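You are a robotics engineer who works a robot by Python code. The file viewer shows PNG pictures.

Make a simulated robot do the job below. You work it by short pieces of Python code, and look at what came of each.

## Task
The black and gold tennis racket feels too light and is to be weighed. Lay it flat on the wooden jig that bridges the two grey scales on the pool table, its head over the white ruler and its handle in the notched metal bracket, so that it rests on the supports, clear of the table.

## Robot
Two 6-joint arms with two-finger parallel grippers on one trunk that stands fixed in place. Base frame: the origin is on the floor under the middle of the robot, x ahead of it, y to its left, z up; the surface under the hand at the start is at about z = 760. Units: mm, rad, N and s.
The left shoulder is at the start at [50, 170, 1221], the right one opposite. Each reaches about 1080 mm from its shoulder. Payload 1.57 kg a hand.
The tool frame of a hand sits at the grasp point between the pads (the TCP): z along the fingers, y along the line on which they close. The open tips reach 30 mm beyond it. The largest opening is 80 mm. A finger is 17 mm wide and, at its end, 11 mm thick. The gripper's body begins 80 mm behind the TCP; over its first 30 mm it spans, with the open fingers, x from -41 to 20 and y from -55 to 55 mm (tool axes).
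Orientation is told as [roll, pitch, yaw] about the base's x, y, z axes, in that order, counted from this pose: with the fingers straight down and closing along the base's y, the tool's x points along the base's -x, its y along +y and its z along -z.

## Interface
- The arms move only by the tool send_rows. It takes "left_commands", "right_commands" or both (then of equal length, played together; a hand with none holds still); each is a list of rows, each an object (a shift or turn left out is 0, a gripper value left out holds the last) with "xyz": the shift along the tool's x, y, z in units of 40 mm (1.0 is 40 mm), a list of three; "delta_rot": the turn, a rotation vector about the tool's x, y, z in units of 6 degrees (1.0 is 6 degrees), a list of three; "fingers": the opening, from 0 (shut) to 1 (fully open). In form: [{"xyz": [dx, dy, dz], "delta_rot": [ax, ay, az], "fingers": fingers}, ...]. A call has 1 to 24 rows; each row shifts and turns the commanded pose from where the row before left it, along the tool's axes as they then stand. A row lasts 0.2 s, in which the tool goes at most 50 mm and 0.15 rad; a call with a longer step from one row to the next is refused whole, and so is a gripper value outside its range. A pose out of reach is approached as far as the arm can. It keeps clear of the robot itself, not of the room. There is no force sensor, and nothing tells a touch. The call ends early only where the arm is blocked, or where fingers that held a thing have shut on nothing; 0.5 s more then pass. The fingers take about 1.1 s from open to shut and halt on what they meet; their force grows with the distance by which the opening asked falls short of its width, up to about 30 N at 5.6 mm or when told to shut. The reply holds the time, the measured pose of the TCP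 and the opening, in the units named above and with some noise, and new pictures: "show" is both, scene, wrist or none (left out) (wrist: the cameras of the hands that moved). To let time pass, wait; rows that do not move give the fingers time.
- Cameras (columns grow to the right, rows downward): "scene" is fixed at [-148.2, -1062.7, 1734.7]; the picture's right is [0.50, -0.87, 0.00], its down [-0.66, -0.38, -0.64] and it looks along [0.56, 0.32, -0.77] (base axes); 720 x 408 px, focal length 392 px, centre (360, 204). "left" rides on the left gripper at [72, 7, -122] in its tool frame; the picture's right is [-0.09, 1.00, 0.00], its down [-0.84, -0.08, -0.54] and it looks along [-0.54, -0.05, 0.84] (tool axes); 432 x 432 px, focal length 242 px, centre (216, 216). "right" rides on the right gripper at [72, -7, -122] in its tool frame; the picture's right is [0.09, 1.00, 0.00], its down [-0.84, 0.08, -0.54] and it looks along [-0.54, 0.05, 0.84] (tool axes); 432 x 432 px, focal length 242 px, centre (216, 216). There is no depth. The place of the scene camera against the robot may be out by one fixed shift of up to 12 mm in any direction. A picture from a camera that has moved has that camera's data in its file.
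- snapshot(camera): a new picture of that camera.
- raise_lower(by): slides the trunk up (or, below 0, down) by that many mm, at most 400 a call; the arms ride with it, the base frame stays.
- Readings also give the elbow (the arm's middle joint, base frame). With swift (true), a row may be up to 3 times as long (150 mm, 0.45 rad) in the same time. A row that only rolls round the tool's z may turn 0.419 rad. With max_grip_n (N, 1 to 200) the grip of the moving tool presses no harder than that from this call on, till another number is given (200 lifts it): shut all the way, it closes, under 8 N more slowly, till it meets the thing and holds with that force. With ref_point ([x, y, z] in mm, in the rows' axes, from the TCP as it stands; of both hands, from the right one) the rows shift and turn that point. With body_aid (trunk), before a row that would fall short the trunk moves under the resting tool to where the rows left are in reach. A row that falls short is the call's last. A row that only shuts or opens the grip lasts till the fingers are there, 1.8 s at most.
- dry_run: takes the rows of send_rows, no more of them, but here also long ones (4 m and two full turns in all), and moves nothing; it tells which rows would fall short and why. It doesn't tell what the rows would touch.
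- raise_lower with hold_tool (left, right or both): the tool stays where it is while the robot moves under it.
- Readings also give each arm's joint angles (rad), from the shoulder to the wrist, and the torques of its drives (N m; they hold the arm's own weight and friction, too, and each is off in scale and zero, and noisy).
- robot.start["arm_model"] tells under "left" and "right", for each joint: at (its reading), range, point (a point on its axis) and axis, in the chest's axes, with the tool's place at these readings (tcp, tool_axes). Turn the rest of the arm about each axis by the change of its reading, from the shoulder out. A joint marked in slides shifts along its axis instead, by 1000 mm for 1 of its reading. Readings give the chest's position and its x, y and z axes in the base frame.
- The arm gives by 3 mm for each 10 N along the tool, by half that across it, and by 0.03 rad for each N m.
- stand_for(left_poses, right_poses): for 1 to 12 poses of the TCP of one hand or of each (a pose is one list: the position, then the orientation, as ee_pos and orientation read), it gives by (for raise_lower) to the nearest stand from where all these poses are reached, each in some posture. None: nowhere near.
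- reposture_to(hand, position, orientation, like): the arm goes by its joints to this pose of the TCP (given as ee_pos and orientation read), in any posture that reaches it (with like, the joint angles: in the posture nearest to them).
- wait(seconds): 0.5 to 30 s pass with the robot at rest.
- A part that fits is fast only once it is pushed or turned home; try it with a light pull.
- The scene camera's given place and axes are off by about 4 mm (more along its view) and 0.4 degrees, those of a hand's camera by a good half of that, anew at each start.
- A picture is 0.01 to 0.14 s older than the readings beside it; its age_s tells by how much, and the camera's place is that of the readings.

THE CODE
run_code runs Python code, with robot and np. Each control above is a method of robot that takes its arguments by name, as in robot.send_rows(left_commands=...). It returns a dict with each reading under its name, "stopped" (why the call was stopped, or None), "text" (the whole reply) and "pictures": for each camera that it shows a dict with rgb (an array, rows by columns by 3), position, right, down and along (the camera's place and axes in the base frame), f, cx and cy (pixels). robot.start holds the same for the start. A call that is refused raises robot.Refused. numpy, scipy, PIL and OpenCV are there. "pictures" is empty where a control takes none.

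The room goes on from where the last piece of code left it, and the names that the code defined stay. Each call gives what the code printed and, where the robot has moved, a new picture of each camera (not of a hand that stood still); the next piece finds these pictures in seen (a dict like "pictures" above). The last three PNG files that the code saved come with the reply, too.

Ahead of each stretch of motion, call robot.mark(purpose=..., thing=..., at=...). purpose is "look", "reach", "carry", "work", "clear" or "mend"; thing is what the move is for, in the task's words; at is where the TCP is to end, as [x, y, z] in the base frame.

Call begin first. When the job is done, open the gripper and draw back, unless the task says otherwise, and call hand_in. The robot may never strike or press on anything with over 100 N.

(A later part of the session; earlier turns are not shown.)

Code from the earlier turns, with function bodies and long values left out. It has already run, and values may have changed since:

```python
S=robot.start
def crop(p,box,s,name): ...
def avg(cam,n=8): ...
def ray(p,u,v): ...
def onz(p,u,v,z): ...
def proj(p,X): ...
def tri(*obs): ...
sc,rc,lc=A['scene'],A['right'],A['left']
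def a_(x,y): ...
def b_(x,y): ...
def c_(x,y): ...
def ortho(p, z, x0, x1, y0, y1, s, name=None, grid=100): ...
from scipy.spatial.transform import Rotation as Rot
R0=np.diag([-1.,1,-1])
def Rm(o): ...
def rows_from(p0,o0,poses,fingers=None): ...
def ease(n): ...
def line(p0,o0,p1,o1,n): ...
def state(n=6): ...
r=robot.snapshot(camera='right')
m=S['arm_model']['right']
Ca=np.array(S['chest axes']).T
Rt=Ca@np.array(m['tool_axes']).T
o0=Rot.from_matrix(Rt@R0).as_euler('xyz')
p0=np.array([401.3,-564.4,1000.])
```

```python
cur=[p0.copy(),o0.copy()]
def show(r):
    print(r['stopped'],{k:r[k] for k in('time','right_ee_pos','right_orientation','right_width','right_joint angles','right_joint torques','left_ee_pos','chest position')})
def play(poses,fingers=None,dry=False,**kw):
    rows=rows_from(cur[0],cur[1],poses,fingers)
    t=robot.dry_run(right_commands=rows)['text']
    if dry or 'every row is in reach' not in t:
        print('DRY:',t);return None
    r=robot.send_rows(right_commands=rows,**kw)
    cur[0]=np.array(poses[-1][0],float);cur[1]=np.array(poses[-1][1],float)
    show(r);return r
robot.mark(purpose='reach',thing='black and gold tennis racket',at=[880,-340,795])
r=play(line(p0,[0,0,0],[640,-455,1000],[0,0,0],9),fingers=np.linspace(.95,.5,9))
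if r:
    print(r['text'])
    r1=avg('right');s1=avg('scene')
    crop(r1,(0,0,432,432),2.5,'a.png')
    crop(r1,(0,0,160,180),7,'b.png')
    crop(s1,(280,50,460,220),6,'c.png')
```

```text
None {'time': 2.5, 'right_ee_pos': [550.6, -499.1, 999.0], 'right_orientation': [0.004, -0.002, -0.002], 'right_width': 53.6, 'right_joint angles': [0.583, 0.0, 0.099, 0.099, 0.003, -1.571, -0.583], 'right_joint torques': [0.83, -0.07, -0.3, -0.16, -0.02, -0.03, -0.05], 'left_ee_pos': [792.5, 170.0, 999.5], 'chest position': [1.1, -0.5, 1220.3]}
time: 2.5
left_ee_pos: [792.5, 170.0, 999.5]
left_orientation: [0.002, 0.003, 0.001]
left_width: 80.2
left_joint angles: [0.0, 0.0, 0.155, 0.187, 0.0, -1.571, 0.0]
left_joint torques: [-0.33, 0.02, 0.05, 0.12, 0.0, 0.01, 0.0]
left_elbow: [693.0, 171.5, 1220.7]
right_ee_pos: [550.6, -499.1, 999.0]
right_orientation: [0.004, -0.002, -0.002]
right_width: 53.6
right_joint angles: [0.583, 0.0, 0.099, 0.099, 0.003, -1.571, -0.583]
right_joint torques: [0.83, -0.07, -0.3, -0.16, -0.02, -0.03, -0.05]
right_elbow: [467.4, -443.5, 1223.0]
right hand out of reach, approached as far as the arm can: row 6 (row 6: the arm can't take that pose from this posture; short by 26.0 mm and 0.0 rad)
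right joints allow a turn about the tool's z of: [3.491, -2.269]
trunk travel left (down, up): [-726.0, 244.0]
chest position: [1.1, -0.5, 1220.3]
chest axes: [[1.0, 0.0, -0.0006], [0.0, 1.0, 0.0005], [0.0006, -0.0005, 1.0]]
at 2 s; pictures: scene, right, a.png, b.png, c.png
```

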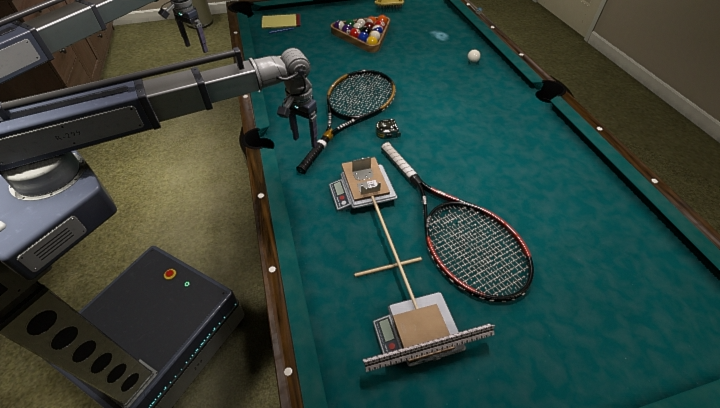

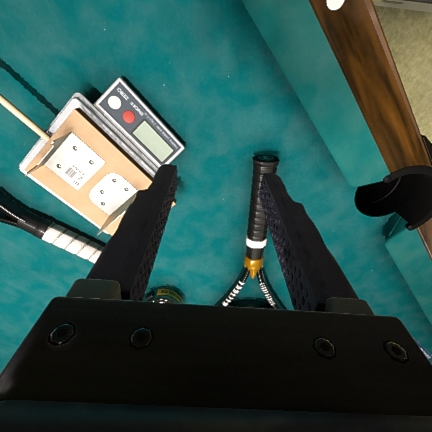

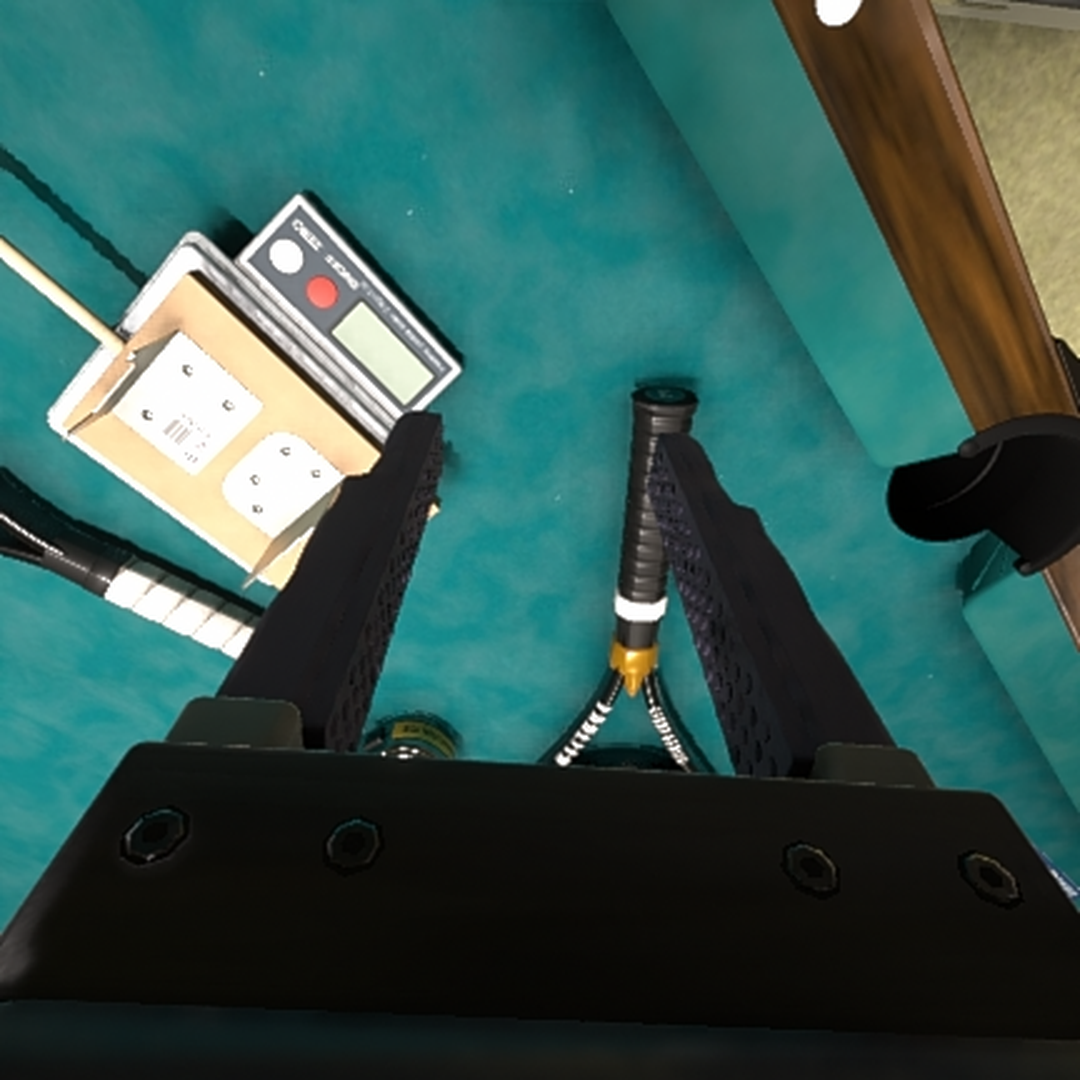

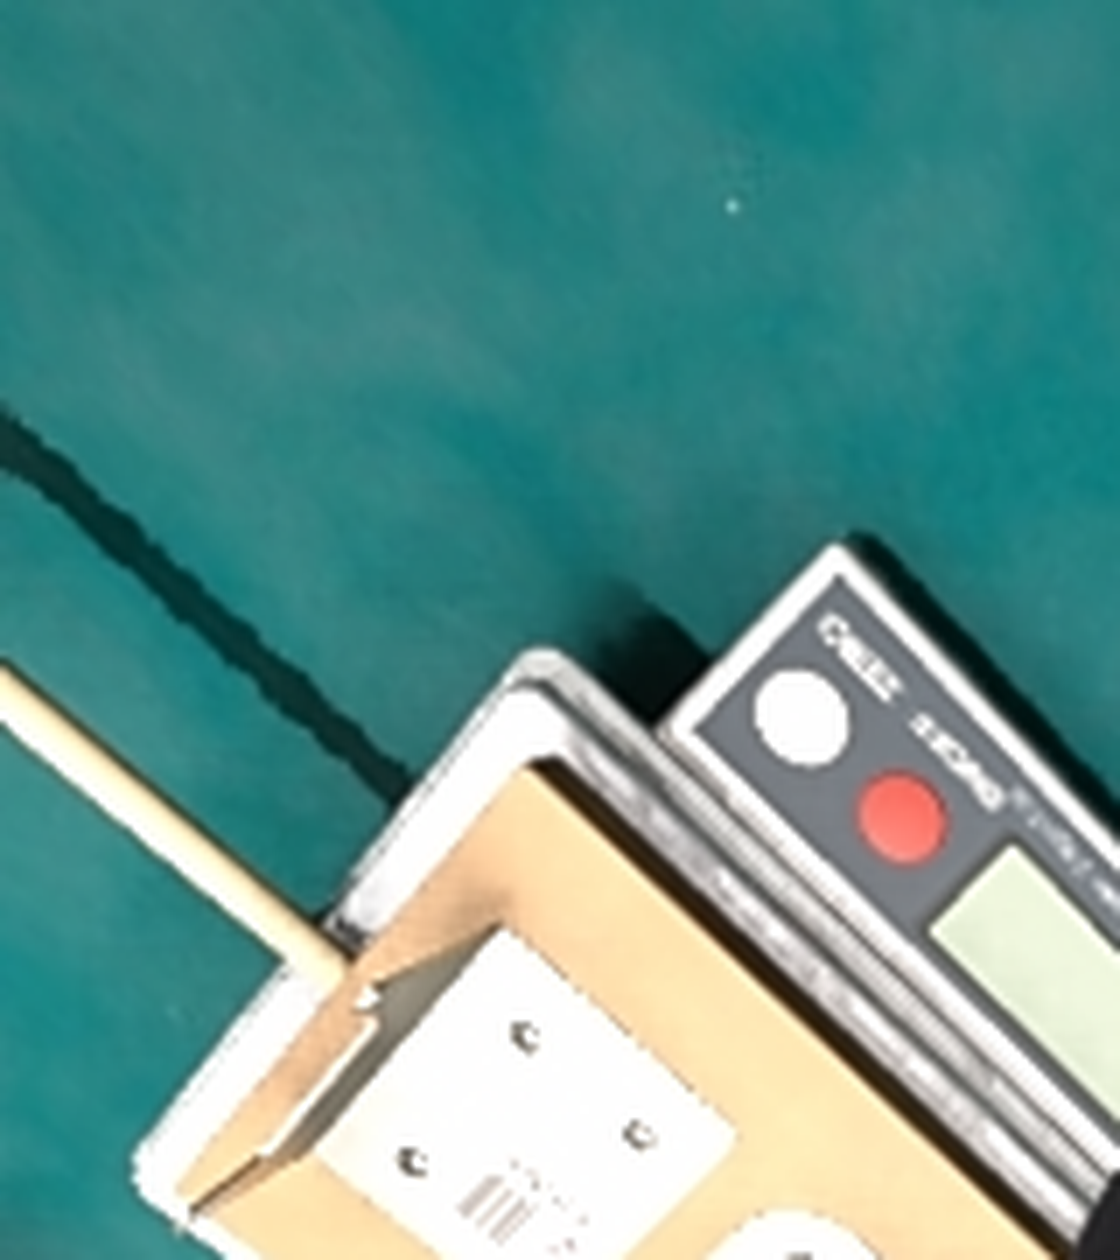

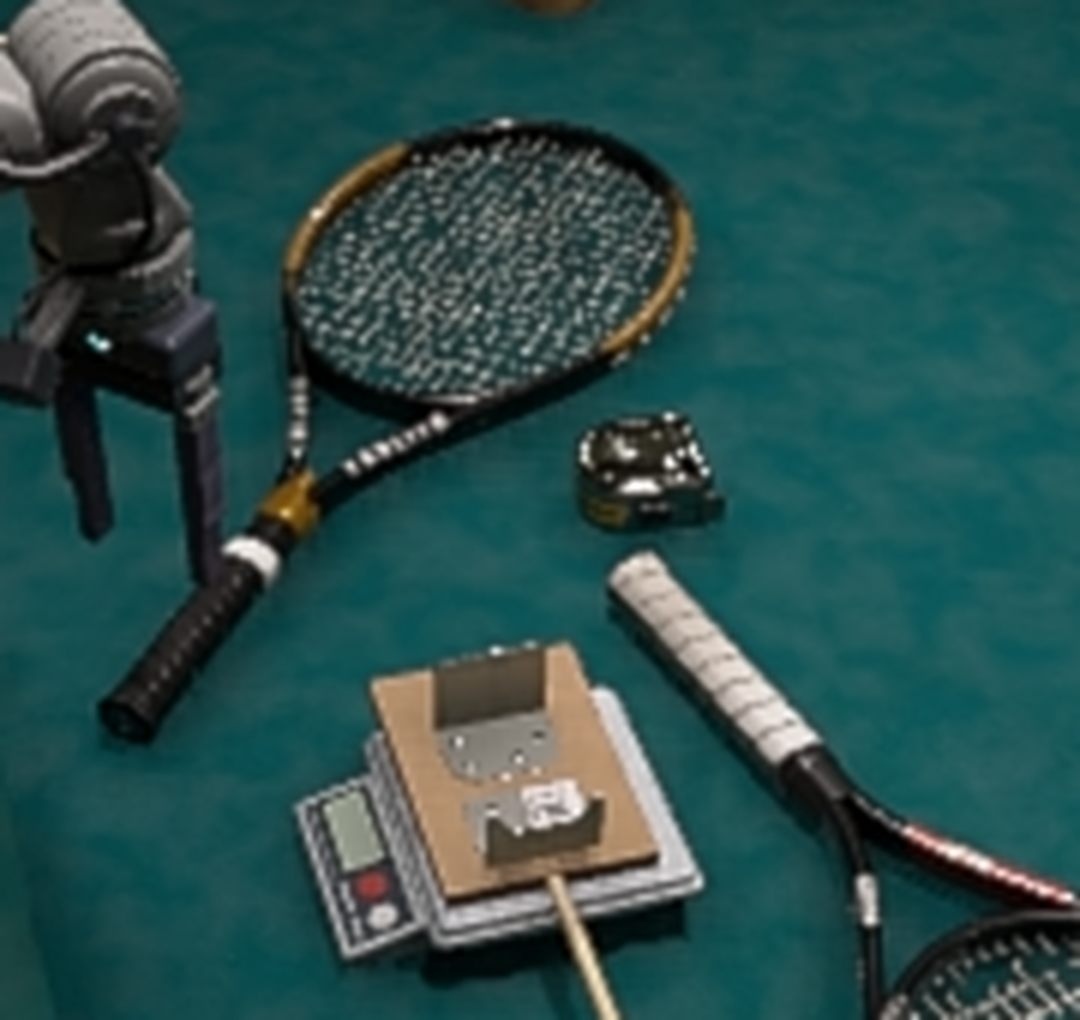

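```python
import time
def ok(rows): return 'every row is in reach' in robot.dry_run(right_commands=rows)['text']
t=time.time()
for dx,dy in [(0,0),(-200,0),(0,200)]:
    out=''
    for dz in np.arange(-4,4.1,.5):
        out+='#' if ok([{'xyz':[dx/40/8,dy/40/8,dz/40/8]}]*8) else '.'
    print(dx,dy,out,time.time()-t)
for dz in(1,2,3,5,8): print(dz,robot.dry_run(right_commands=[{'xyz':[-.5,0,dz/40]}])['text'])
```

```text
0 0 #.......######### 4.15021014213562
-200 0 ..............### 10.073489904403687
0 200 ..............### 16.081433057785034
1 every row is in reach
2 every row is in reach
3 every row is in reach
5 right hand would fall short: row 1 (row 1: the arm can't take that pose from this posture; short by 7.0 mm and 0.0 rad; another posture of the arm reaches the last pose; with body_aid the robot looks for a place from which the rows are in reach)
8 right hand would fall short: row 1 (row 1: the arm can't take that pose from this posture; short by 11.0 mm and 0.0 rad; no clear posture reaches the last pose from here; with body_aid the robot looks for a place from which the rows are in reach)
at 2 s; pictures: scene
```

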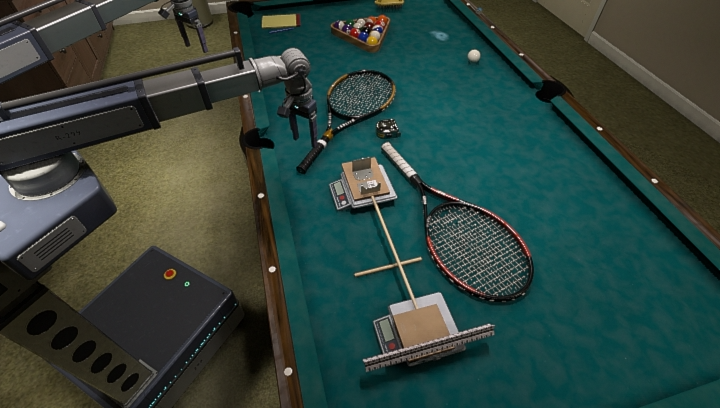

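```python
dzs=np.arange(-2,7.1,.5);print(dzs)
for dx,dy in [(-20,0),(-200,0),(0,200),(0,-200)]:
    out=''
    for dz in dzs:
        out+='#' if ok([{'xyz':[dx/40/8,dy/40/8,dz/40]}]+[{'xyz':[dx/40/8,dy/40/8,0]}]*7) else '.'
    print(dx,dy,out)
for dz in(-2,0,1): print(dz,robot.dry_run(right_commands=[{'xyz':[-.5,0,dz/40]}]+[{'xyz':[-.5,0,0]}]*10)['text'])
```

```text
[-2.  -1.5 -1.  -0.5  0.   0.5  1.   1.5  2.   2.5  3.   3.5  4.   4.5
  5.   5.5  6.   6.5  7. ]
-20 0 .......########....
-200 0 .......#######.....
0 200 .......#######.....
0 -200 .......#######.....
-2 right hand would fall short: row 1 (row 1: the arm can't take that pose from this posture; short by 18.0 mm and 0.0 rad; no clear posture reaches the last pose from here; it does with the tool turned by [-0.262, 0.0, 0.0] rad about the base axes; with body_aid the robot looks for a place from which the rows are in reach)
0 right hand would fall short: row 2 (row 2: the arm can't take that pose from this posture; short by 20.0 mm and 0.0 rad; no clear posture reaches the last pose from here; with body_aid the robot looks for a place from which the rows are in reach)
1 right hand would fall short: row 8 (row 8: the arm can't take that pose from this posture; short by 11.0 mm and 0.0 rad; no clear posture reaches the last pose from here; with body_aid the robot looks for a place from which the rows are in reach)
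at 2 s; pictures: scene
```

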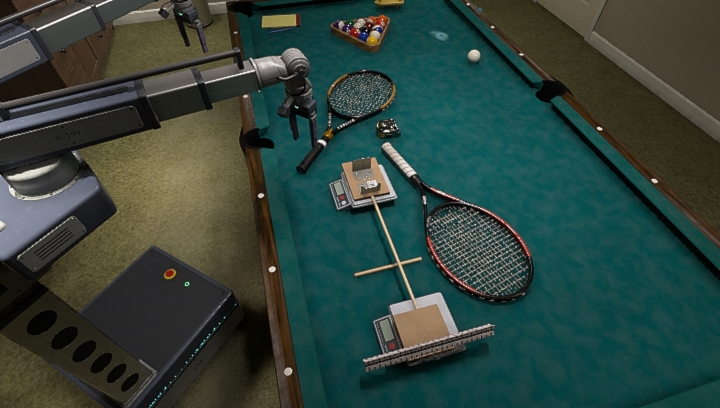

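```python
def c0(x,y): return (rc,100+x/6,170+y/6)
def c1(x,y): return (r1,x/2.5,y/2.5)
def d1(x,y): return (r1,x/7,y/7)
def e_(x,y): return (sc,240+x/8,120+y/8)
pts={'red':[c0(474,280),d1(902,818),e_(814,621)],'white':[c0(413,226),d1(801,717),e_(830,662)],
's1':[c0(229,444),d1(526,1035)],'s2':[c0(297,495),d1(640,1134)],
's3':[c0(396,564),c1(286,451)],'s4':[c0(448,597),c1(316,473)],'s5':[c0(330,608),c1(255,479)],'s6':[c0(326,652),c1(258,509)],
'speck':[c0(645,128),c1(409,212)],'speck2':[c0(950,98),c1(571,190)],
'butt':[c0(1112,432),c1(665,395),a_(124,720)],'collar':[c0(1048,795),c1(640,611),a_(250,550)],
'nb_corner':[c0(226,384),d1(503,926),e_(969,590)],'nb_c2':[c0(363,496),d1(740,1135)],
'board0':[c0(254,298),d1(526,768),e_(917,635)],'board1':[c0(679,654),c1(439,511),e_(814,350)],
'disp0':[c0(443,118),d1(836,541),e_(783,721)],'disp1':[c0(724,386),c1(463,372),e_(712,514)],
'dot':[c_(860,382),c1(839,4),e_(167,605)]}
for k,v in pts.items():
    X,e=tri(*v[:2]);print(k,X,e, (proj(sc,X)-v[2][1:]) if len(v)>2 else '')
print(r1['position'],rc['position'])
ortho(r1,785,520,960,-560,-240,2.5,'a.png',50)
ortho(s1,785,520,1280,-560,-200,1.6,'b.png',50)
```

```text
red [ 552.2 -613.6  784.3] [0.2, 0.2] [ 5.809 -1.513]
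white [ 536.5 -630.2  783.9] [0.2, 0.2] [ 5.732 -1.381]
s1 [ 588.7 -674.4  817.6] [0.5, 0.5] 
s2 [ 605.9 -657.5  817. ] [0.4, 0.4] 
s3 [ 629.5 -630.9  817.2] [0.2, 0.2] 
s4 [ 641.8 -616.2  816.8] [0.2, 0.2] 
s5 [ 648.2 -650.2  817.9] [0.3, 0.3] 
s6 [ 669.2 -652.8  815.7] [0.4, 0.4] 
speck [ 512.4 -570.5  762.9] [0.7, 0.7] 
speck2 [ 494.8 -488.2  764.1] [0.1, 0.1] 
butt [ 591.4 -422.8  780.9] [0.4, 0.4] [ 5.27 -1.51]
collar [ 740.3 -411.9  795.6] [0.3, 0.3] [ 4.975 -2.279]
nb_corner [ 569.6 -674.4  816.4] [0.1, 0.1] [ 5.68  -0.723]
nb_c2 [ 604.5 -639.2  817. ] [0.6, 0.6] 
board0 [ 543.5 -666.   813.7] [0.0, 0.0] [ 5.704 -1.334]
board1 [ 660.  -547.5  816.4] [0.2, 0.2] [ 5.29  -2.205]
disp0 [ 508.5 -623.7  773.7] [0.0, 0.0] [ 5.378 -1.619]
disp1 [ 591.3 -540.1  772.6] [0.0, 0.0] [ 5.909 -1.658]
dot [ 418.4 -390.2  798.9] [0.2, 0.2] [ 4.775 -1.447]
[ 478.1 -506.6 1121.3] [ 328.  -572.5 1121.9]
at 2 s; pictures: a.png, b.png
```

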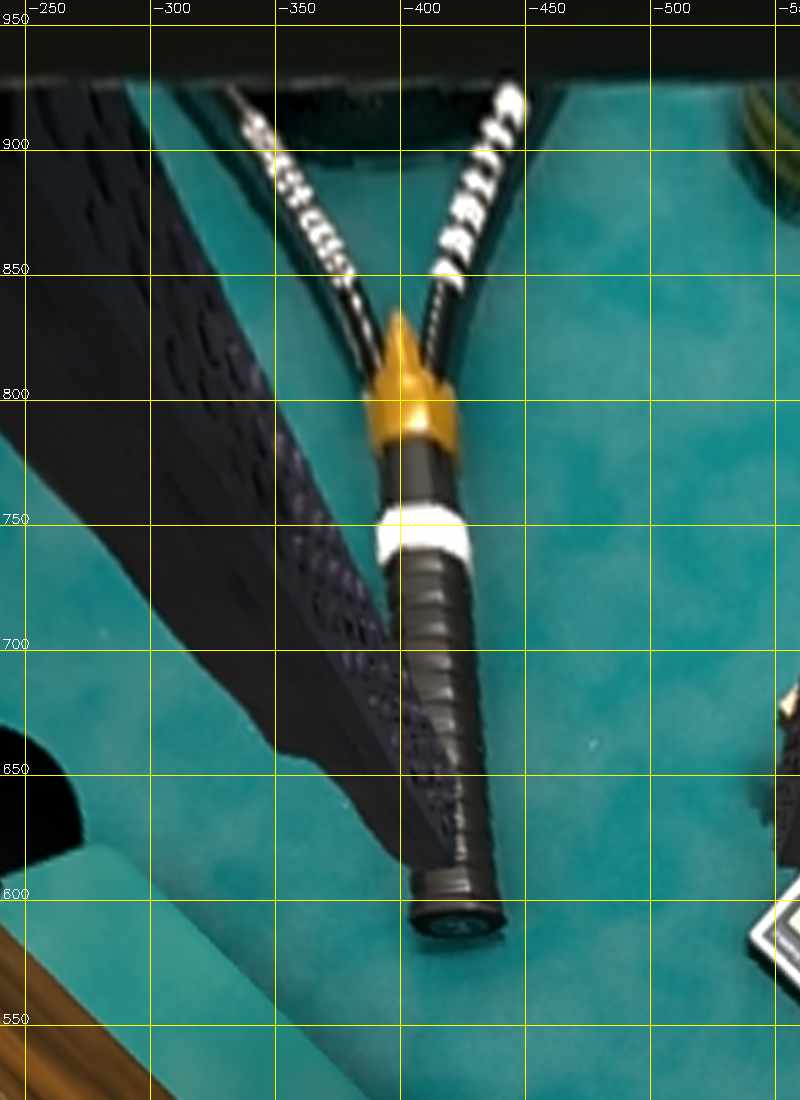

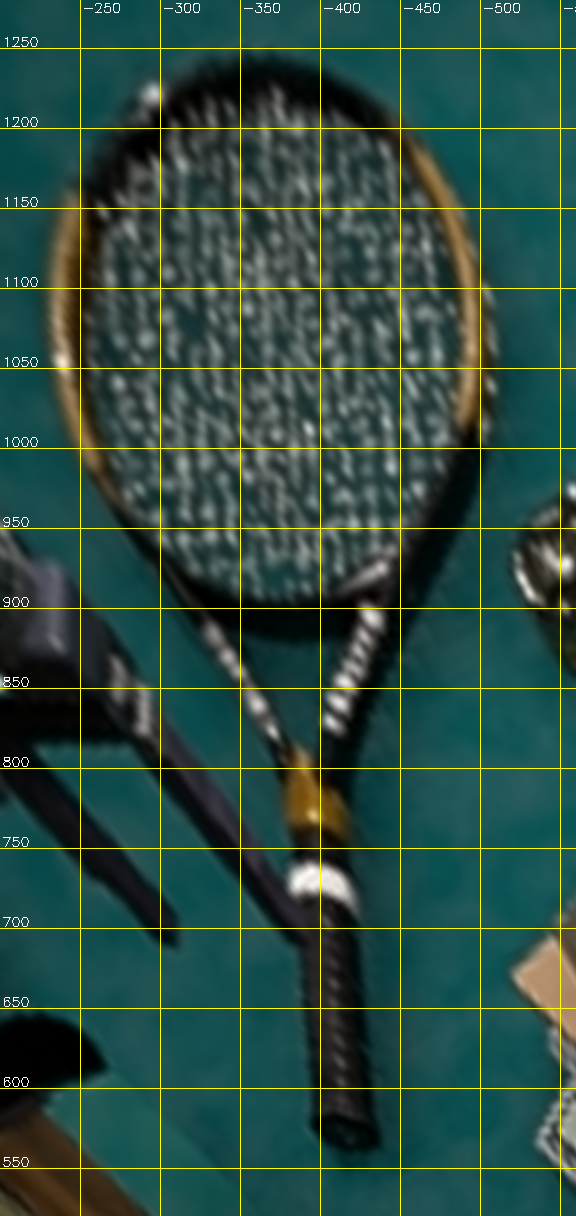

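```python
def band(poses,lo=-5,hi=5,st=.5):
    good=[]
    for dz in np.arange(lo,hi+.01,st):
        rows=rows_from(cur[0]+[0,0,dz],cur[1],poses)
        if ok(rows): good.append(dz)
    return good
def play(poses,fingers=None,dry=False,minw=3,**kw):
    g=band(poses);print('band',g)
    if dry or len(g)<minw: 
        print('not played',robot.dry_run(right_commands=rows_from(cur[0],cur[1],poses))['text']);return None
    dz=(g[0]+g[-1])/2
    r=robot.send_rows(right_commands=rows_from(cur[0]+[0,0,dz],cur[1],poses,fingers),**kw)
    cur[0]=np.array(poses[-1][0],float);cur[1]=np.array(poses[-1][1],float)
    show(r);print([l for l in r['text'].split('\n') if 'reach' in l or 'block' in l]);return r
print([p for p,o in line(p0,[0,0,0],[640,-455,1000],[0,0,0],9)][4:6])
cur=[np.array([550.8,-499.0,1000.]),np.zeros(3)]
ps=line(cur[0],cur[1],[885,-353,1000],[0,0,.52],11)
play(ps,dry=True)
for x in (895,900,905,910):
    print(x,robot.dry_run(right_commands=rows_from(cur[0]+[0,0,3],cur[1],line(cur[0],cur[1],[x,-353,1000],[0,0,.52],11)))['text'])
```

```text
[array([ 538.168, -501.671, 1000.   ]), array([ 571.926, -486.199, 1000.   ])]
band [np.float64(1.0), np.float64(1.5), np.float64(2.0), np.float64(2.5), np.float64(3.0), np.float64(3.5), np.float64(4.0)]
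not played right hand would fall short: row 2 (row 2: the arm can't take that pose from this posture; short by 27.0 mm and 0.035 rad; no clear posture reaches the last pose from here; with body_aid the robot looks for a place from which the rows are in reach)
895 every row is in reach
900 every row is in reach
905 every row is in reach
910 right hand would fall short: row 11 (row 11: joint 2, 3 at its end (1 is at the shoulder); short by 3.0 mm and 0.0 rad; no clear posture reaches the last pose from here; with body_aid the robot looks for a place from which the rows are in reach)
at 2 s; pictures: scene
```

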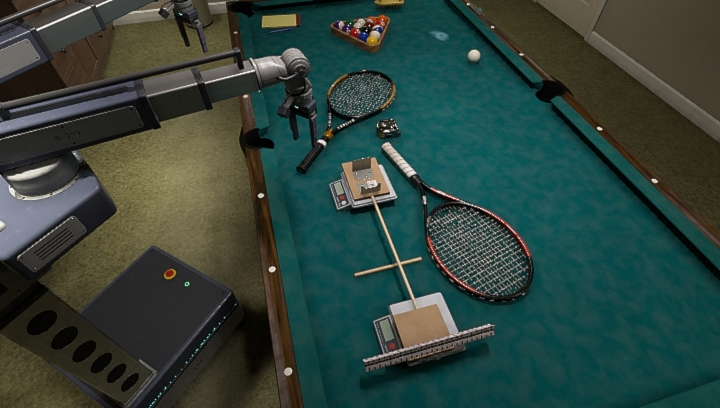

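```python
robot.mark(purpose='reach',thing='black and gold tennis racket',at=[885,-353,795])
r=play(ps,fingers=np.linspace(.64,.38,11))
r2=avg('right');s2=avg('scene')
crop(r2,(0,0,432,432),2.5,'a.png')
ortho(r2,787,740,1100,-540,-220,3,'b.png',50)
```

```text
band [np.float64(1.0), np.float64(1.5), np.float64(2.0), np.float64(2.5), np.float64(3.0), np.float64(3.5), np.float64(4.0)]
None {'time': 5.6, 'right_ee_pos': [881.5, -350.5, 999.0], 'right_orientation': [0.004, -0.004, 0.523], 'right_width': 29.6, 'right_joint angles': [0.216, 0.0, 0.225, 0.225, 0.005, -1.569, -0.737], 'right_joint torques': [0.64, -0.08, -0.33, -0.12, -0.01, -0.01, -0.01], 'left_ee_pos': [792.7, 170.3, 999.6], 'chest position': [1.3, -1.4, 1219.8]}
[]
at 6 s; pictures: scene, right, a.png, b.png
```

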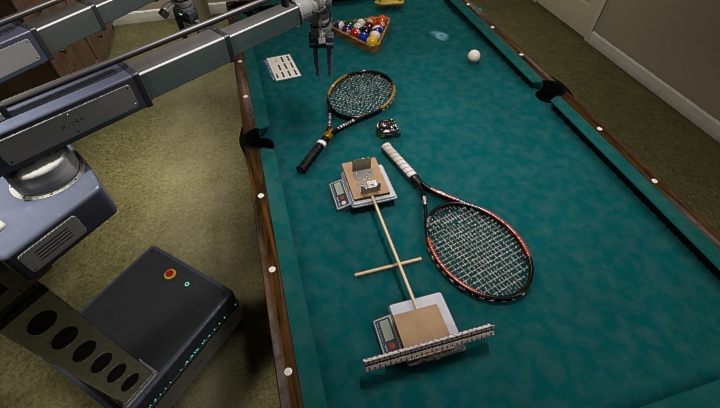

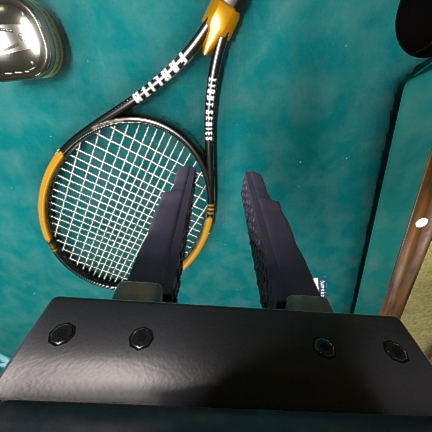

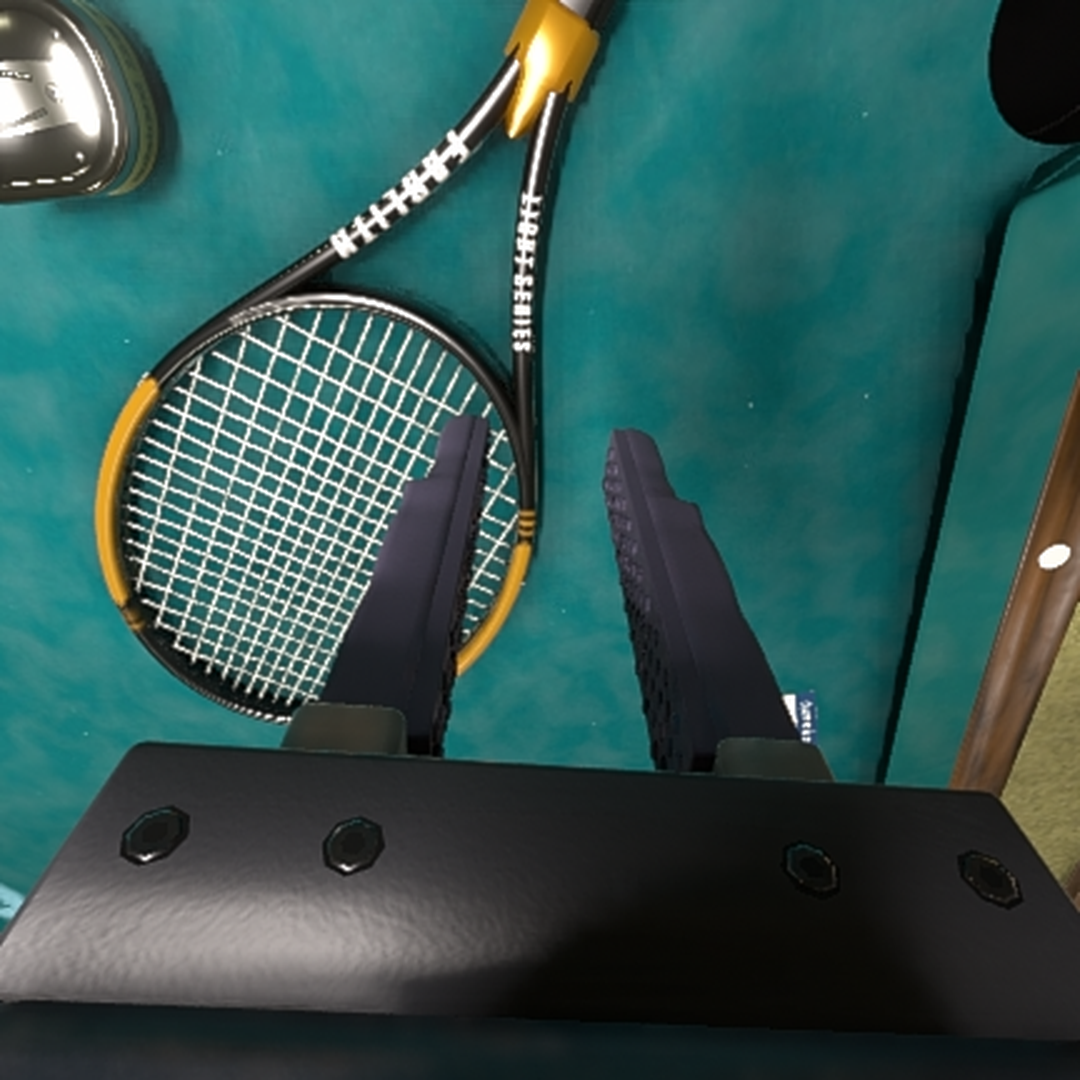

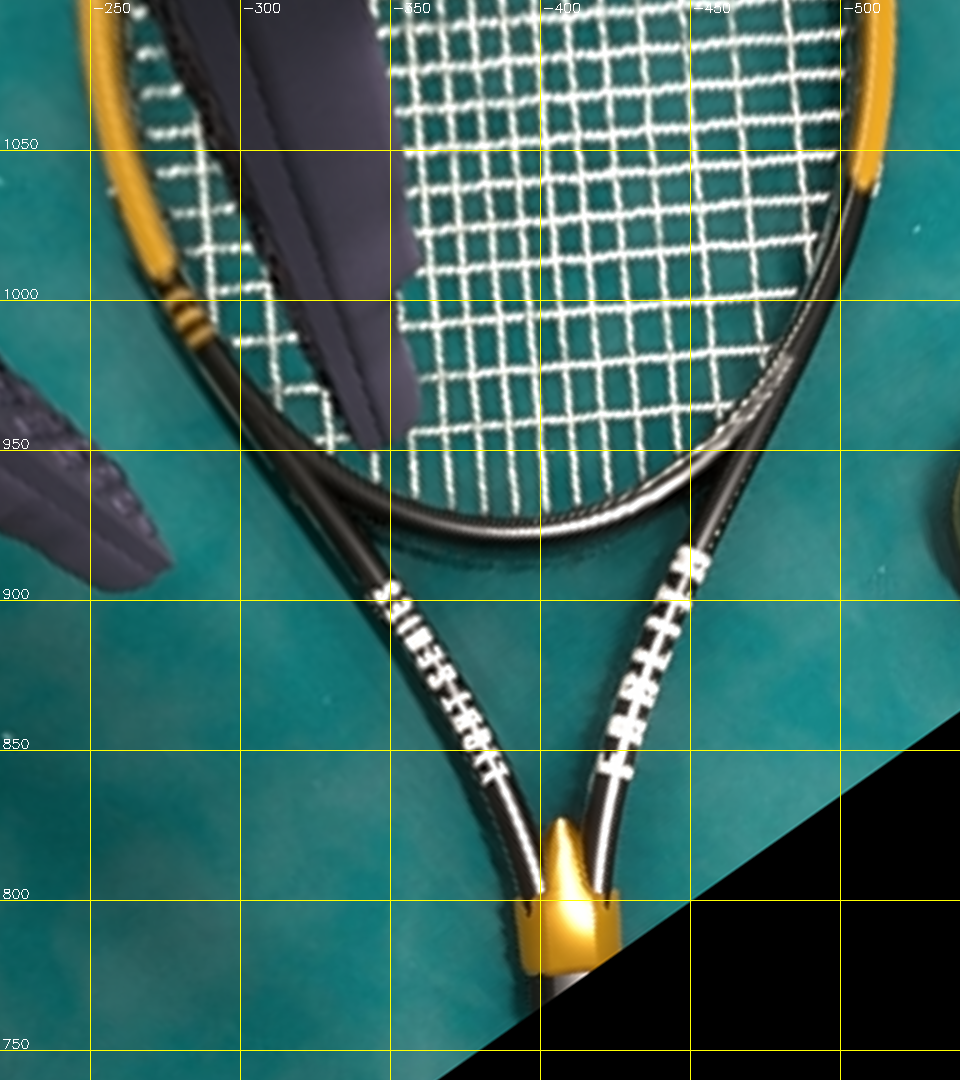

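```python
crop(r2,(110,0,290,200),6,'a.png')
crop(r1,(190,230,310,320),9,'b.png')
crop(s2,(290,20,420,180),8,'c.png')
for p in (rc,r1,r2):
    R=np.stack([p['right'],p['down'],p['along']],1);print(p['position'],R.T)
def camtool(p,pos,o):
    R=Rm(o);return R.T@(p['position']-np.array(pos)),(R.T@np.stack([p['right'],p['down'],p['along']],1)).T
print(camtool(rc,S['right_ee_pos'],S['right_orientation']))
print(camtool(r2,r['right_ee_pos'],r['right_orientation']))
print([robot.snapshot(camera='right')['pictures']['right']['position'] for i in range(3)])
```

```text
[ 328.  -572.5 1121.9] [[-0.092  0.996 -0.001]
 [ 0.836  0.077  0.543]
 [ 0.541  0.049 -0.84 ]]
[ 478.1 -506.6 1121.3] [[-0.094  0.995  0.002]
 [ 0.836  0.077  0.544]
 [ 0.541  0.053 -0.839]]
[ 822.5 -394.3 1121.6] [[-0.576  0.817  0.002]
 [ 0.686  0.482  0.545]
 [ 0.445  0.316 -0.838]]
(array([  72.984,   -8.393, -123.483]), array([[ 0.093,  0.996, -0.001],
       [-0.836,  0.078, -0.543],
       [-0.541,  0.052,  0.84 ]]))
(array([  72.499,   -7.984, -122.924]), array([[ 0.091,  0.996,  0.002],
       [-0.837,  0.077, -0.542],
       [-0.54 ,  0.048,  0.84 ]]))
[array([ 822.5, -394.3, 1121.6]), array([ 822.5, -394.3, 1121.6]), array([ 822.5, -394.3, 1121.6])]
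at 6 s; pictures: a.png, b.png, c.png
```

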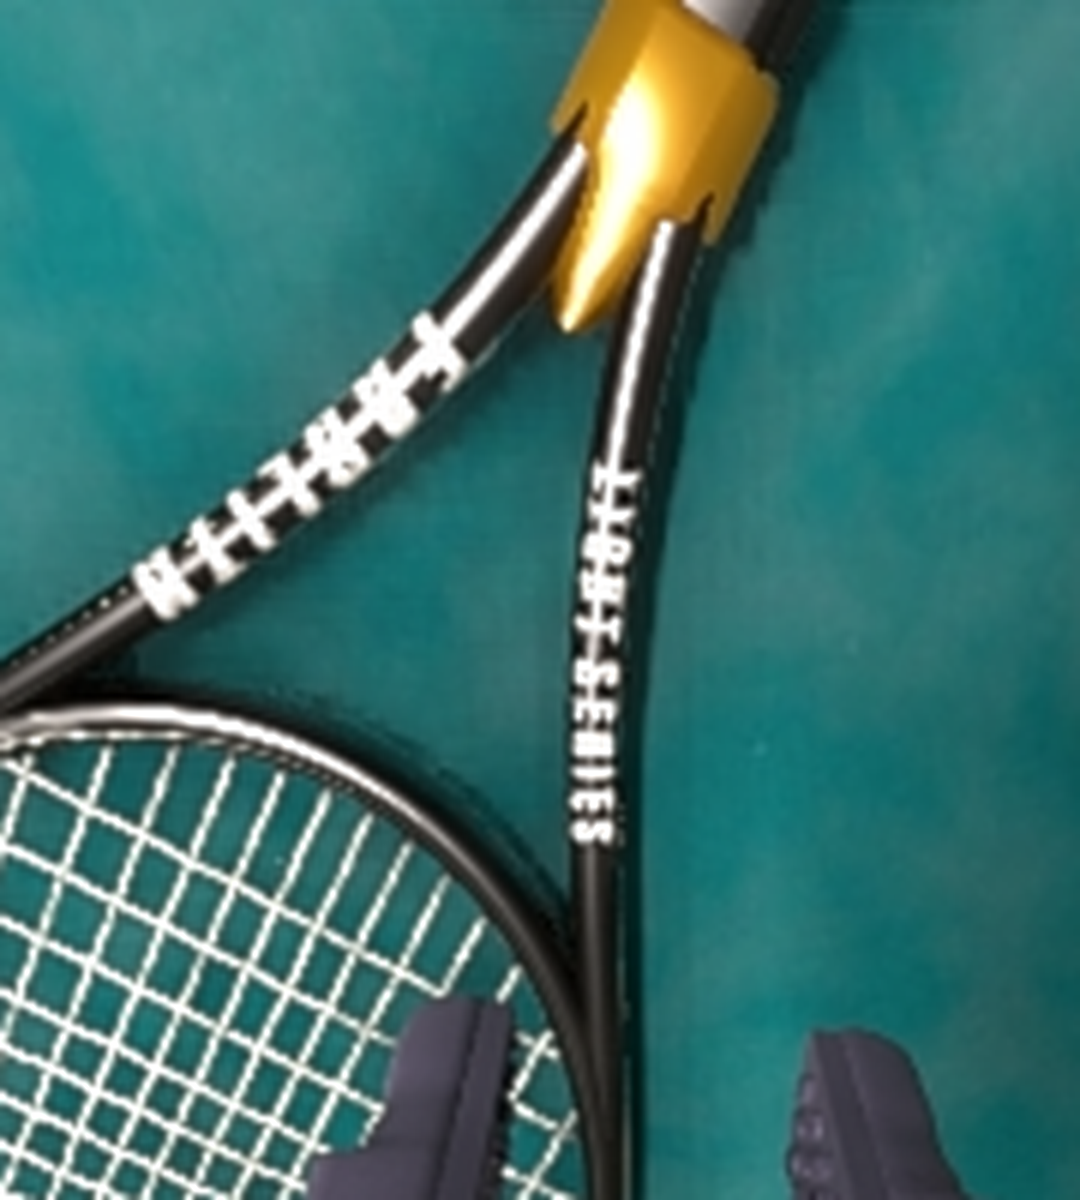

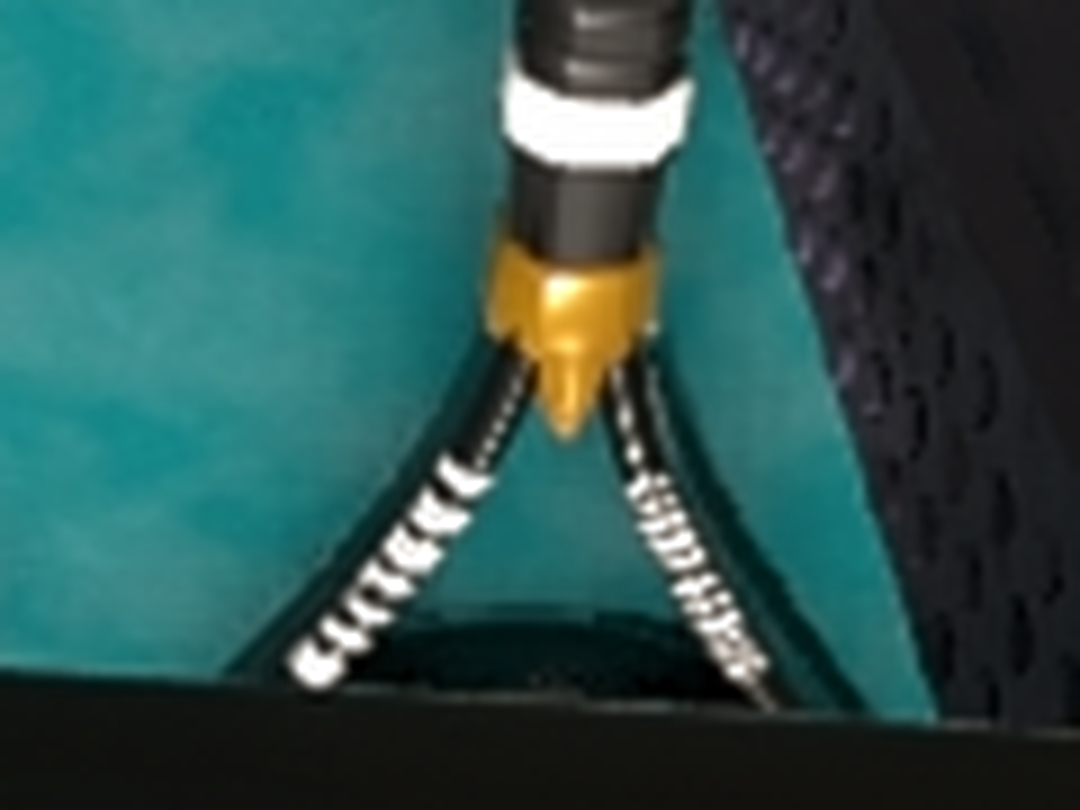

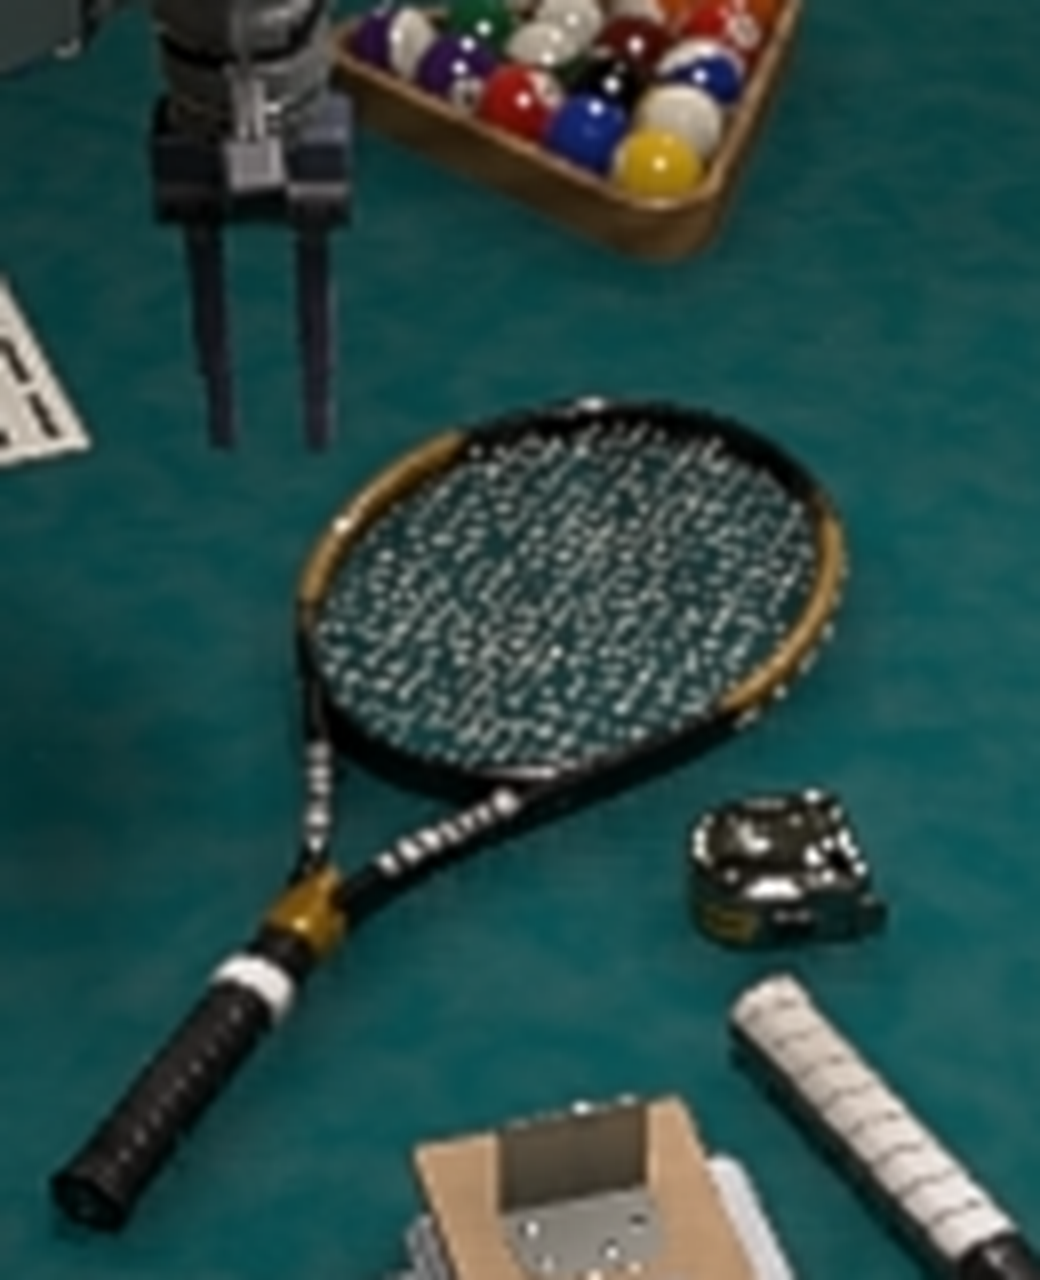

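```python
from scipy.optimize import least_squares
V={'rc':rc,'r1':r1,'r2':r2,'lc':lc,'sc':sc}
def nm(p): return [k for k,v in V.items() if v is p][0]
OBS={k:[(nm(p),u,v) for p,u,v in o] for k,o in pts.items()}
def A2(x,y): return('r2',110+x/6,y/6)
def B1(x,y): return('r1',190+x/9,230+y/9)
def C2(x,y): return('sc',290+x/8,20+y/8)
def L0(x,y): return('lc',x/2.5,y/2.5)
def SL(x,y): return('sc',150+x/7,y/7)
OBS.update({'gtip':[A2(569,333),B1(565,440)],'Lstart':[A2(617,466),B1(646,478),C2(317,849)],'Lend':[A2(592,843),B1(748,673),C2(319,743)],
'Rfirst':[A2(440,350),B1(465,480),C2(387,864)],'Rlast':[A2(165,587),B1(316,668),C2(506,801)],
'dotA':[L0(238,395),('r2',1054/2.5,556/2.5)][:1]+[], 'dotB':[L0(610,639),SL(630,429),('r2',1054/2.5,556/2.5)],
'card0':[L0(359,626),SL(884,565)],'card1':[L0(580,712),SL(815,409)]})
del OBS['dotA']
print('dotB check',tri((lc,244,255.6),(r2,1054/2.5,556/2.5)))
# known points (finger tips) in the scene view
def tip(pos,o,w,s): return np.array(pos)+Rm(o)@np.array([0,s*(w/2+5.5),28])
KN=[(tip([881.5,-350.5,999.3],[.004,-.002,.522],29.6,1),C2(222,440)),(tip([881.5,-350.5,999.3],[.004,-.002,.522],29.6,-1),C2(319,442)),
(tip([401,-564.5,999],[0,-.001,0],80,1),('sc',240+321/8,120+445/8)),(tip([401,-564.5,999],[0,-.001,0],80,-1),('sc',240+544/8,120+545/8)),
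(tip([550.6,-499.1,999.2],[.003,-.002,0],53.6,1),('sc',280+96/6,50+528/6)),
(tip([792.5,170,999.6],[0,0,0],80,1),SL(263,317)),(tip([792.5,170,999.6],[0,0,0],80,-1),SL(391,357))]
Rc_t=np.array([[0.091,0.996,0.0],[-0.837,0.077,-0.542],[-0.54,0.049,0.84]]).T; Rc_t=Rot.from_matrix(Rc_t).as_matrix(); pc_t=np.array([72.3,-7.3,-122.4])
SYM=[((155/2.5,836/2.5),(990/2.5,878/2.5),None),((353/2.5,846/2.5),(811/2.5,868/2.5),None),((110+512/6,1005/6),(110+814/6,1031/6),29.8),((389/2.5,410/2.5),(100+1101/6,170+32/6),80)]
def adj(p,d):
    R=np.stack([p['right'],p['down'],p['along']],1);q=dict(p)
    q['position']=p['position']+R@d[:3];R2=R@Rot.from_rotvec(d[3:]/1000).as_matrix()
    q['right'],q['down'],q['along']=R2.T;return q
FLAT=[['speck','speck2'],['dot','dotB'],['card0','card1','speck'],['s1','s2','s3','s4','s5','s6'],['board0','board1']]
def BA(verbose=True):
    keys=list(OBS);vs=[k for k in V if k!='sc']
    X0=np.array([tri(*[(V[c],u,v) for c,u,v in OBS[k]])[0] for k in keys])
    def cams(x):
        C={'sc':adj(V['sc'],x[:6])}
        for i,k in enumerate(vs): C[k]=adj(V[k],(x[6:12] if k[0]=='r' else x[12:18])+x[18+6*i:24+6*i])
        return C
    n=18+6*len(vs)
    def f(x,rep=False):
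        C=cams(x);X=dict(zip(keys,x[n:n+3*len(keys)].reshape(-1,3)));Y=x[n+3*len(keys):].reshape(-1,3)
        res=[x[:3]/8,x[3:6]/7,x[6:9]/2.5,x[9:12]/4.5,x[12:15]/2.5,x[15:18]/4.5]
        for i in range(len(vs)): res+=[x[18+6*i:21+6*i]/.6,x[21+6*i:24+6*i]/2]
        for k in keys:
            e=[(proj(C[c],X[k])-[u,v]) for c,u,v in OBS[k]];res+=[a/.45 for a in e]
            if rep: print(k,X[k].round(1),np.abs(e).max(1).round(1))
        for P,(c,u,v) in KN:
            e=proj(C[c],P)-[u,v];res.append(e/[.5,.8])
            if rep: print('tip',e.round(1))
        ct=adj(dict(position=pc_t,right=Rc_t[:,0],down=Rc_t[:,1],along=Rc_t[:,2],f=242.5,cx=216,cy=216),x[6:12])
        for y,(a,b,w) in zip(Y,SYM):
            res+=[(proj(ct,y*[1,-1,1])-a)/.5,(proj(ct,y)-b)/.5]
            if w: res.append((y-[7.5,w/2,29])/[1.5,.4,1.5])
            if rep: print('sym',y)
        for F in FLAT:
            z=np.array([X[k][2] for k in F]);res.append((z-z.mean())/.6)
        return np.concatenate(res)
    x0=np.r_[np.zeros(n),X0.ravel(),[20,40,-95,20,22,-95,8,15,30,8,40,30]]
    s=least_squares(f,x0,loss='soft_l1',f_scale=2)
    if verbose: f(s.x,True)
    print(s.x[:18].reshape(3,6),s.cost)
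    return cams(s.x),dict(zip(keys,s.x[n:n+3*len(keys)].reshape(-1,3))),s.x
C,X,xx=BA()
ortho(C['r2'],X['Lend'][2],740,1300,-540,-220,2.2,'b.png',50)
```

```text
dotB check (array([879.3, 137.8, 804.6]), [110.7, 110.7])
red [ 556.1 -614.6  781.7] [0.1 0.1 0. ]
white [ 540.5 -631.1  781.4] [0.  0.1 0.1]
s1 [ 592.6 -675.5  813.7] [0.2 0.2]
s2 [ 609.5 -658.6  813.6] [0.1 0.1]
s3 [ 633.2 -632.4  813.6] [0. 0.]
s4 [ 645.1 -617.7  813.6] [0.1 0.1]
s5 [ 652.  -651.9  813.7] [0.2 0.1]
s6 [ 671.3 -653.6  813.5] [0.3 0.2]
speck [ 517.  -572.   760.1] [0.6 0.4]
speck2 [ 500.1 -490.   760.4] [0.3 0.2]
butt [ 595.6 -425.9  778.6] [0.5 0.2 0.3]
collar [ 743.2 -415.9  792.2] [0.2 0.2 0.3]
nb_corner [ 573.2 -674.9  814. ] [0.3 0.1 0.8]
nb_c2 [ 608.2 -640.3  813.5] [0.3 0.2]
board0 [ 547.4 -666.6  811.2] [0.2 0.1 0.4]
board1 [ 664.7 -549.8  811.3] [0.2 0.2 0.1]
disp0 [ 512.9 -624.8  770.7] [0.2 0.1 0.3]
disp1 [ 594.9 -541.9  770.4] [0.1 0.1 0.4]
dot [ 425.1 -393.8  799.2] [0.7 0.5 0.7]
gtip [ 833.9 -401.9  785. ] [0.5 1.4]
Lstart [ 848.7 -382.8  780.2] [0.2 0.5 1. ]
Lend [ 916.1 -348.7  779.7] [1.7 1.5 1.8]
Rfirst [ 848.5 -422.1  784.2] [0.5 1.1 0.4]
Rlast [ 912.  -451.9  788.3] [0.5 0.8 0.3]
dotB [993.6 189.7 800.5] [ 3.   1.5 83.3]
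card0 [1007.1   -1.1  760. ] [0.2 0.5]
card1 [1120.7  162.9  759.8] [0.8 3.5]
tip [ 0.6 -1. ]
tip [-0.  -1.2]
tip [-0.1  0.7]
tip [-0.3  0.6]
tip [0.4 0.4]
tip [ 0.8 -1.1]
tip [ 0.1 -0.7]
sym [ 19.589  32.587 -90.502]
sym [ 20.033  17.723 -90.721]
sym [ 7.495 15.77  27.865]
sym [ 7.504 40.42  27.74 ]
[[11.264 -9.063 -2.44  -2.948  8.301  0.303]
 [-0.578  2.771  8.524  1.239 -6.463  4.903]
 [-4.915 -7.273 -0.272  1.564 -8.016 -1.266]] 587.321696218855
at 6 s; pictures: b.png
```

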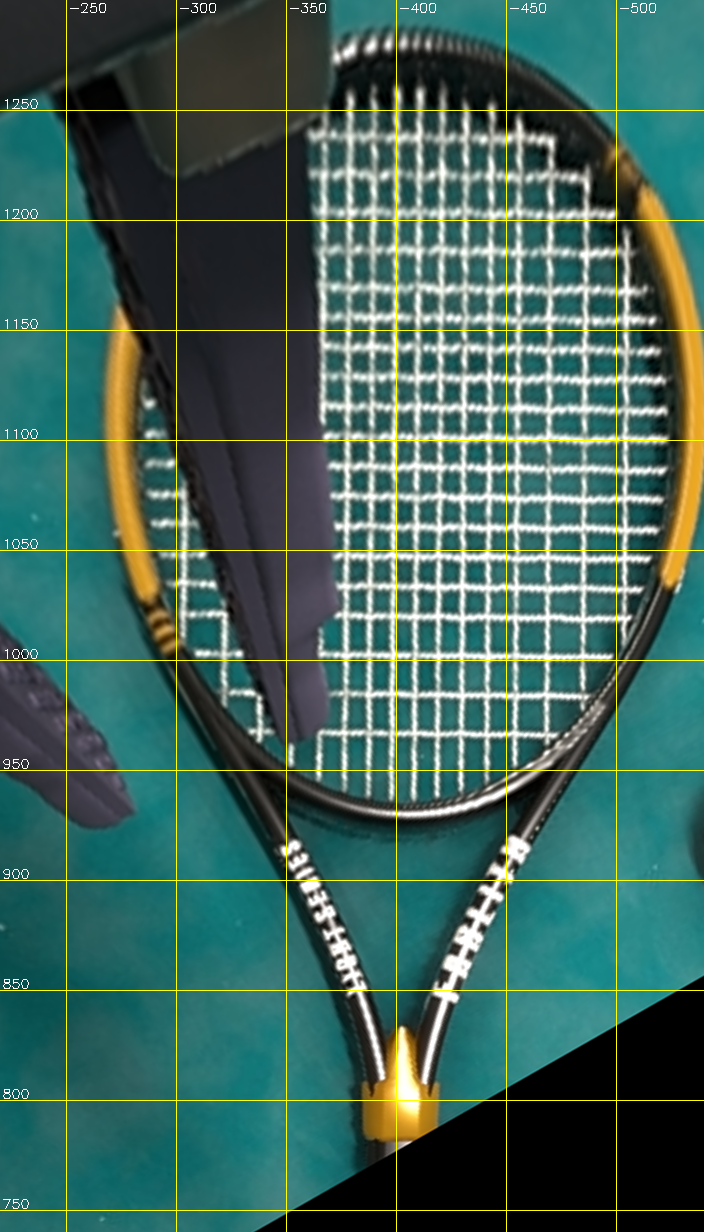

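```python
OBS['dotB']=OBS['dotB'][:2];OBS['dotA']=[L0(238,395),('r2',1054/2.5,556/2.5)]
FLAT[1]=['dot','dotA','dotB']
C,X,xx=BA()
ortho(C['r2'],X['Lend'][2],740,1300,-540,-220,2.2,'b.png',50)
ortho(C['r2'],X['Lend'][2],800,980,-470,-290,5,'a.png',20);
```

```text
red [ 557.  -613.9  780.3] [0.1 0.  0.2]
white [ 541.4 -630.4  779.9] [0.1 0.1 0.1]
s1 [ 593.6 -674.8  812.3] [0.2 0.2]
s2 [ 610.5 -657.8  812.3] [0.1 0.1]
s3 [ 634.1 -631.5  812.3] [0. 0.]
s4 [ 646.  -616.8  812.3] [0. 0.]
s5 [ 653.  -650.9  812.3] [0.2 0.1]
s6 [ 672.3 -652.6  812.2] [0.2 0.2]
speck [ 517.9 -571.5  758. ] [0.6 0.4]
speck2 [ 500.6 -489.4  758.3] [0.3 0.2]
butt [ 596.  -424.8  777.3] [0.4 0.2 0.3]
collar [ 745.1 -413.9  789.8] [0.1 0.1 0.2]
nb_corner [ 574.2 -674.2  812.6] [0.3 0.  0.6]
nb_c2 [ 609.2 -639.6  812.1] [0.3 0.2]
board0 [ 548.3 -666.   809.7] [0.2 0.1 0.1]
board1 [ 665.7 -548.8  809.8] [0.3 0.2 0.1]
disp0 [ 513.7 -624.3  769.1] [0.1 0.1 0.1]
disp1 [ 595.6 -541.   769.1] [0.1 0.2 0.4]
dot [ 424.9 -392.7  796.4] [0.6 0.3 0.1]
gtip [ 833.1 -403.4  786.1] [0. 0.]
Lstart [ 846.  -383.4  782.9] [0.1 0.4 0.8]
Lend [ 910.  -345.9  783.8] [0.1 0.2 0.4]
Rfirst [ 849.6 -422.1  783.8] [0.1 0.1 0.2]
Rlast [ 917.5 -447.5  783.3] [0.1 0.1 0.2]
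dotB [1019.4  200.1  796.8] [0.2 0.4]
card0 [1021.8    6.4  757.9] [0.2 0.3]
card1 [1140.7  172.9  757.6] [0.5 2.7]
dotA [819.    1.3 796.9] [0.1 0.1]
tip [ 0.4 -0.7]
tip [-0.3 -0.9]
tip [-0.1  0.2]
tip [-0.1 -0.1]
tip [0.4 0.1]
tip [ 0.5 -0.1]
tip [-0.2  0.2]
sym [ 18.287  33.564 -88.671]
sym [ 18.197  18.469 -88.581]
sym [ 8.008 15.694 28.132]
sym [ 7.921 40.3   28.228]
[[ 9.503  0.749  0.681  4.475  9.07   3.699]
 [-1.269  2.213  9.379  2.472 -0.927  1.351]
 [ 1.35   0.48   0.178 -3.822  1.041  4.065]] 35.71596396115805
at 6 s; pictures: b.png, a.png
```

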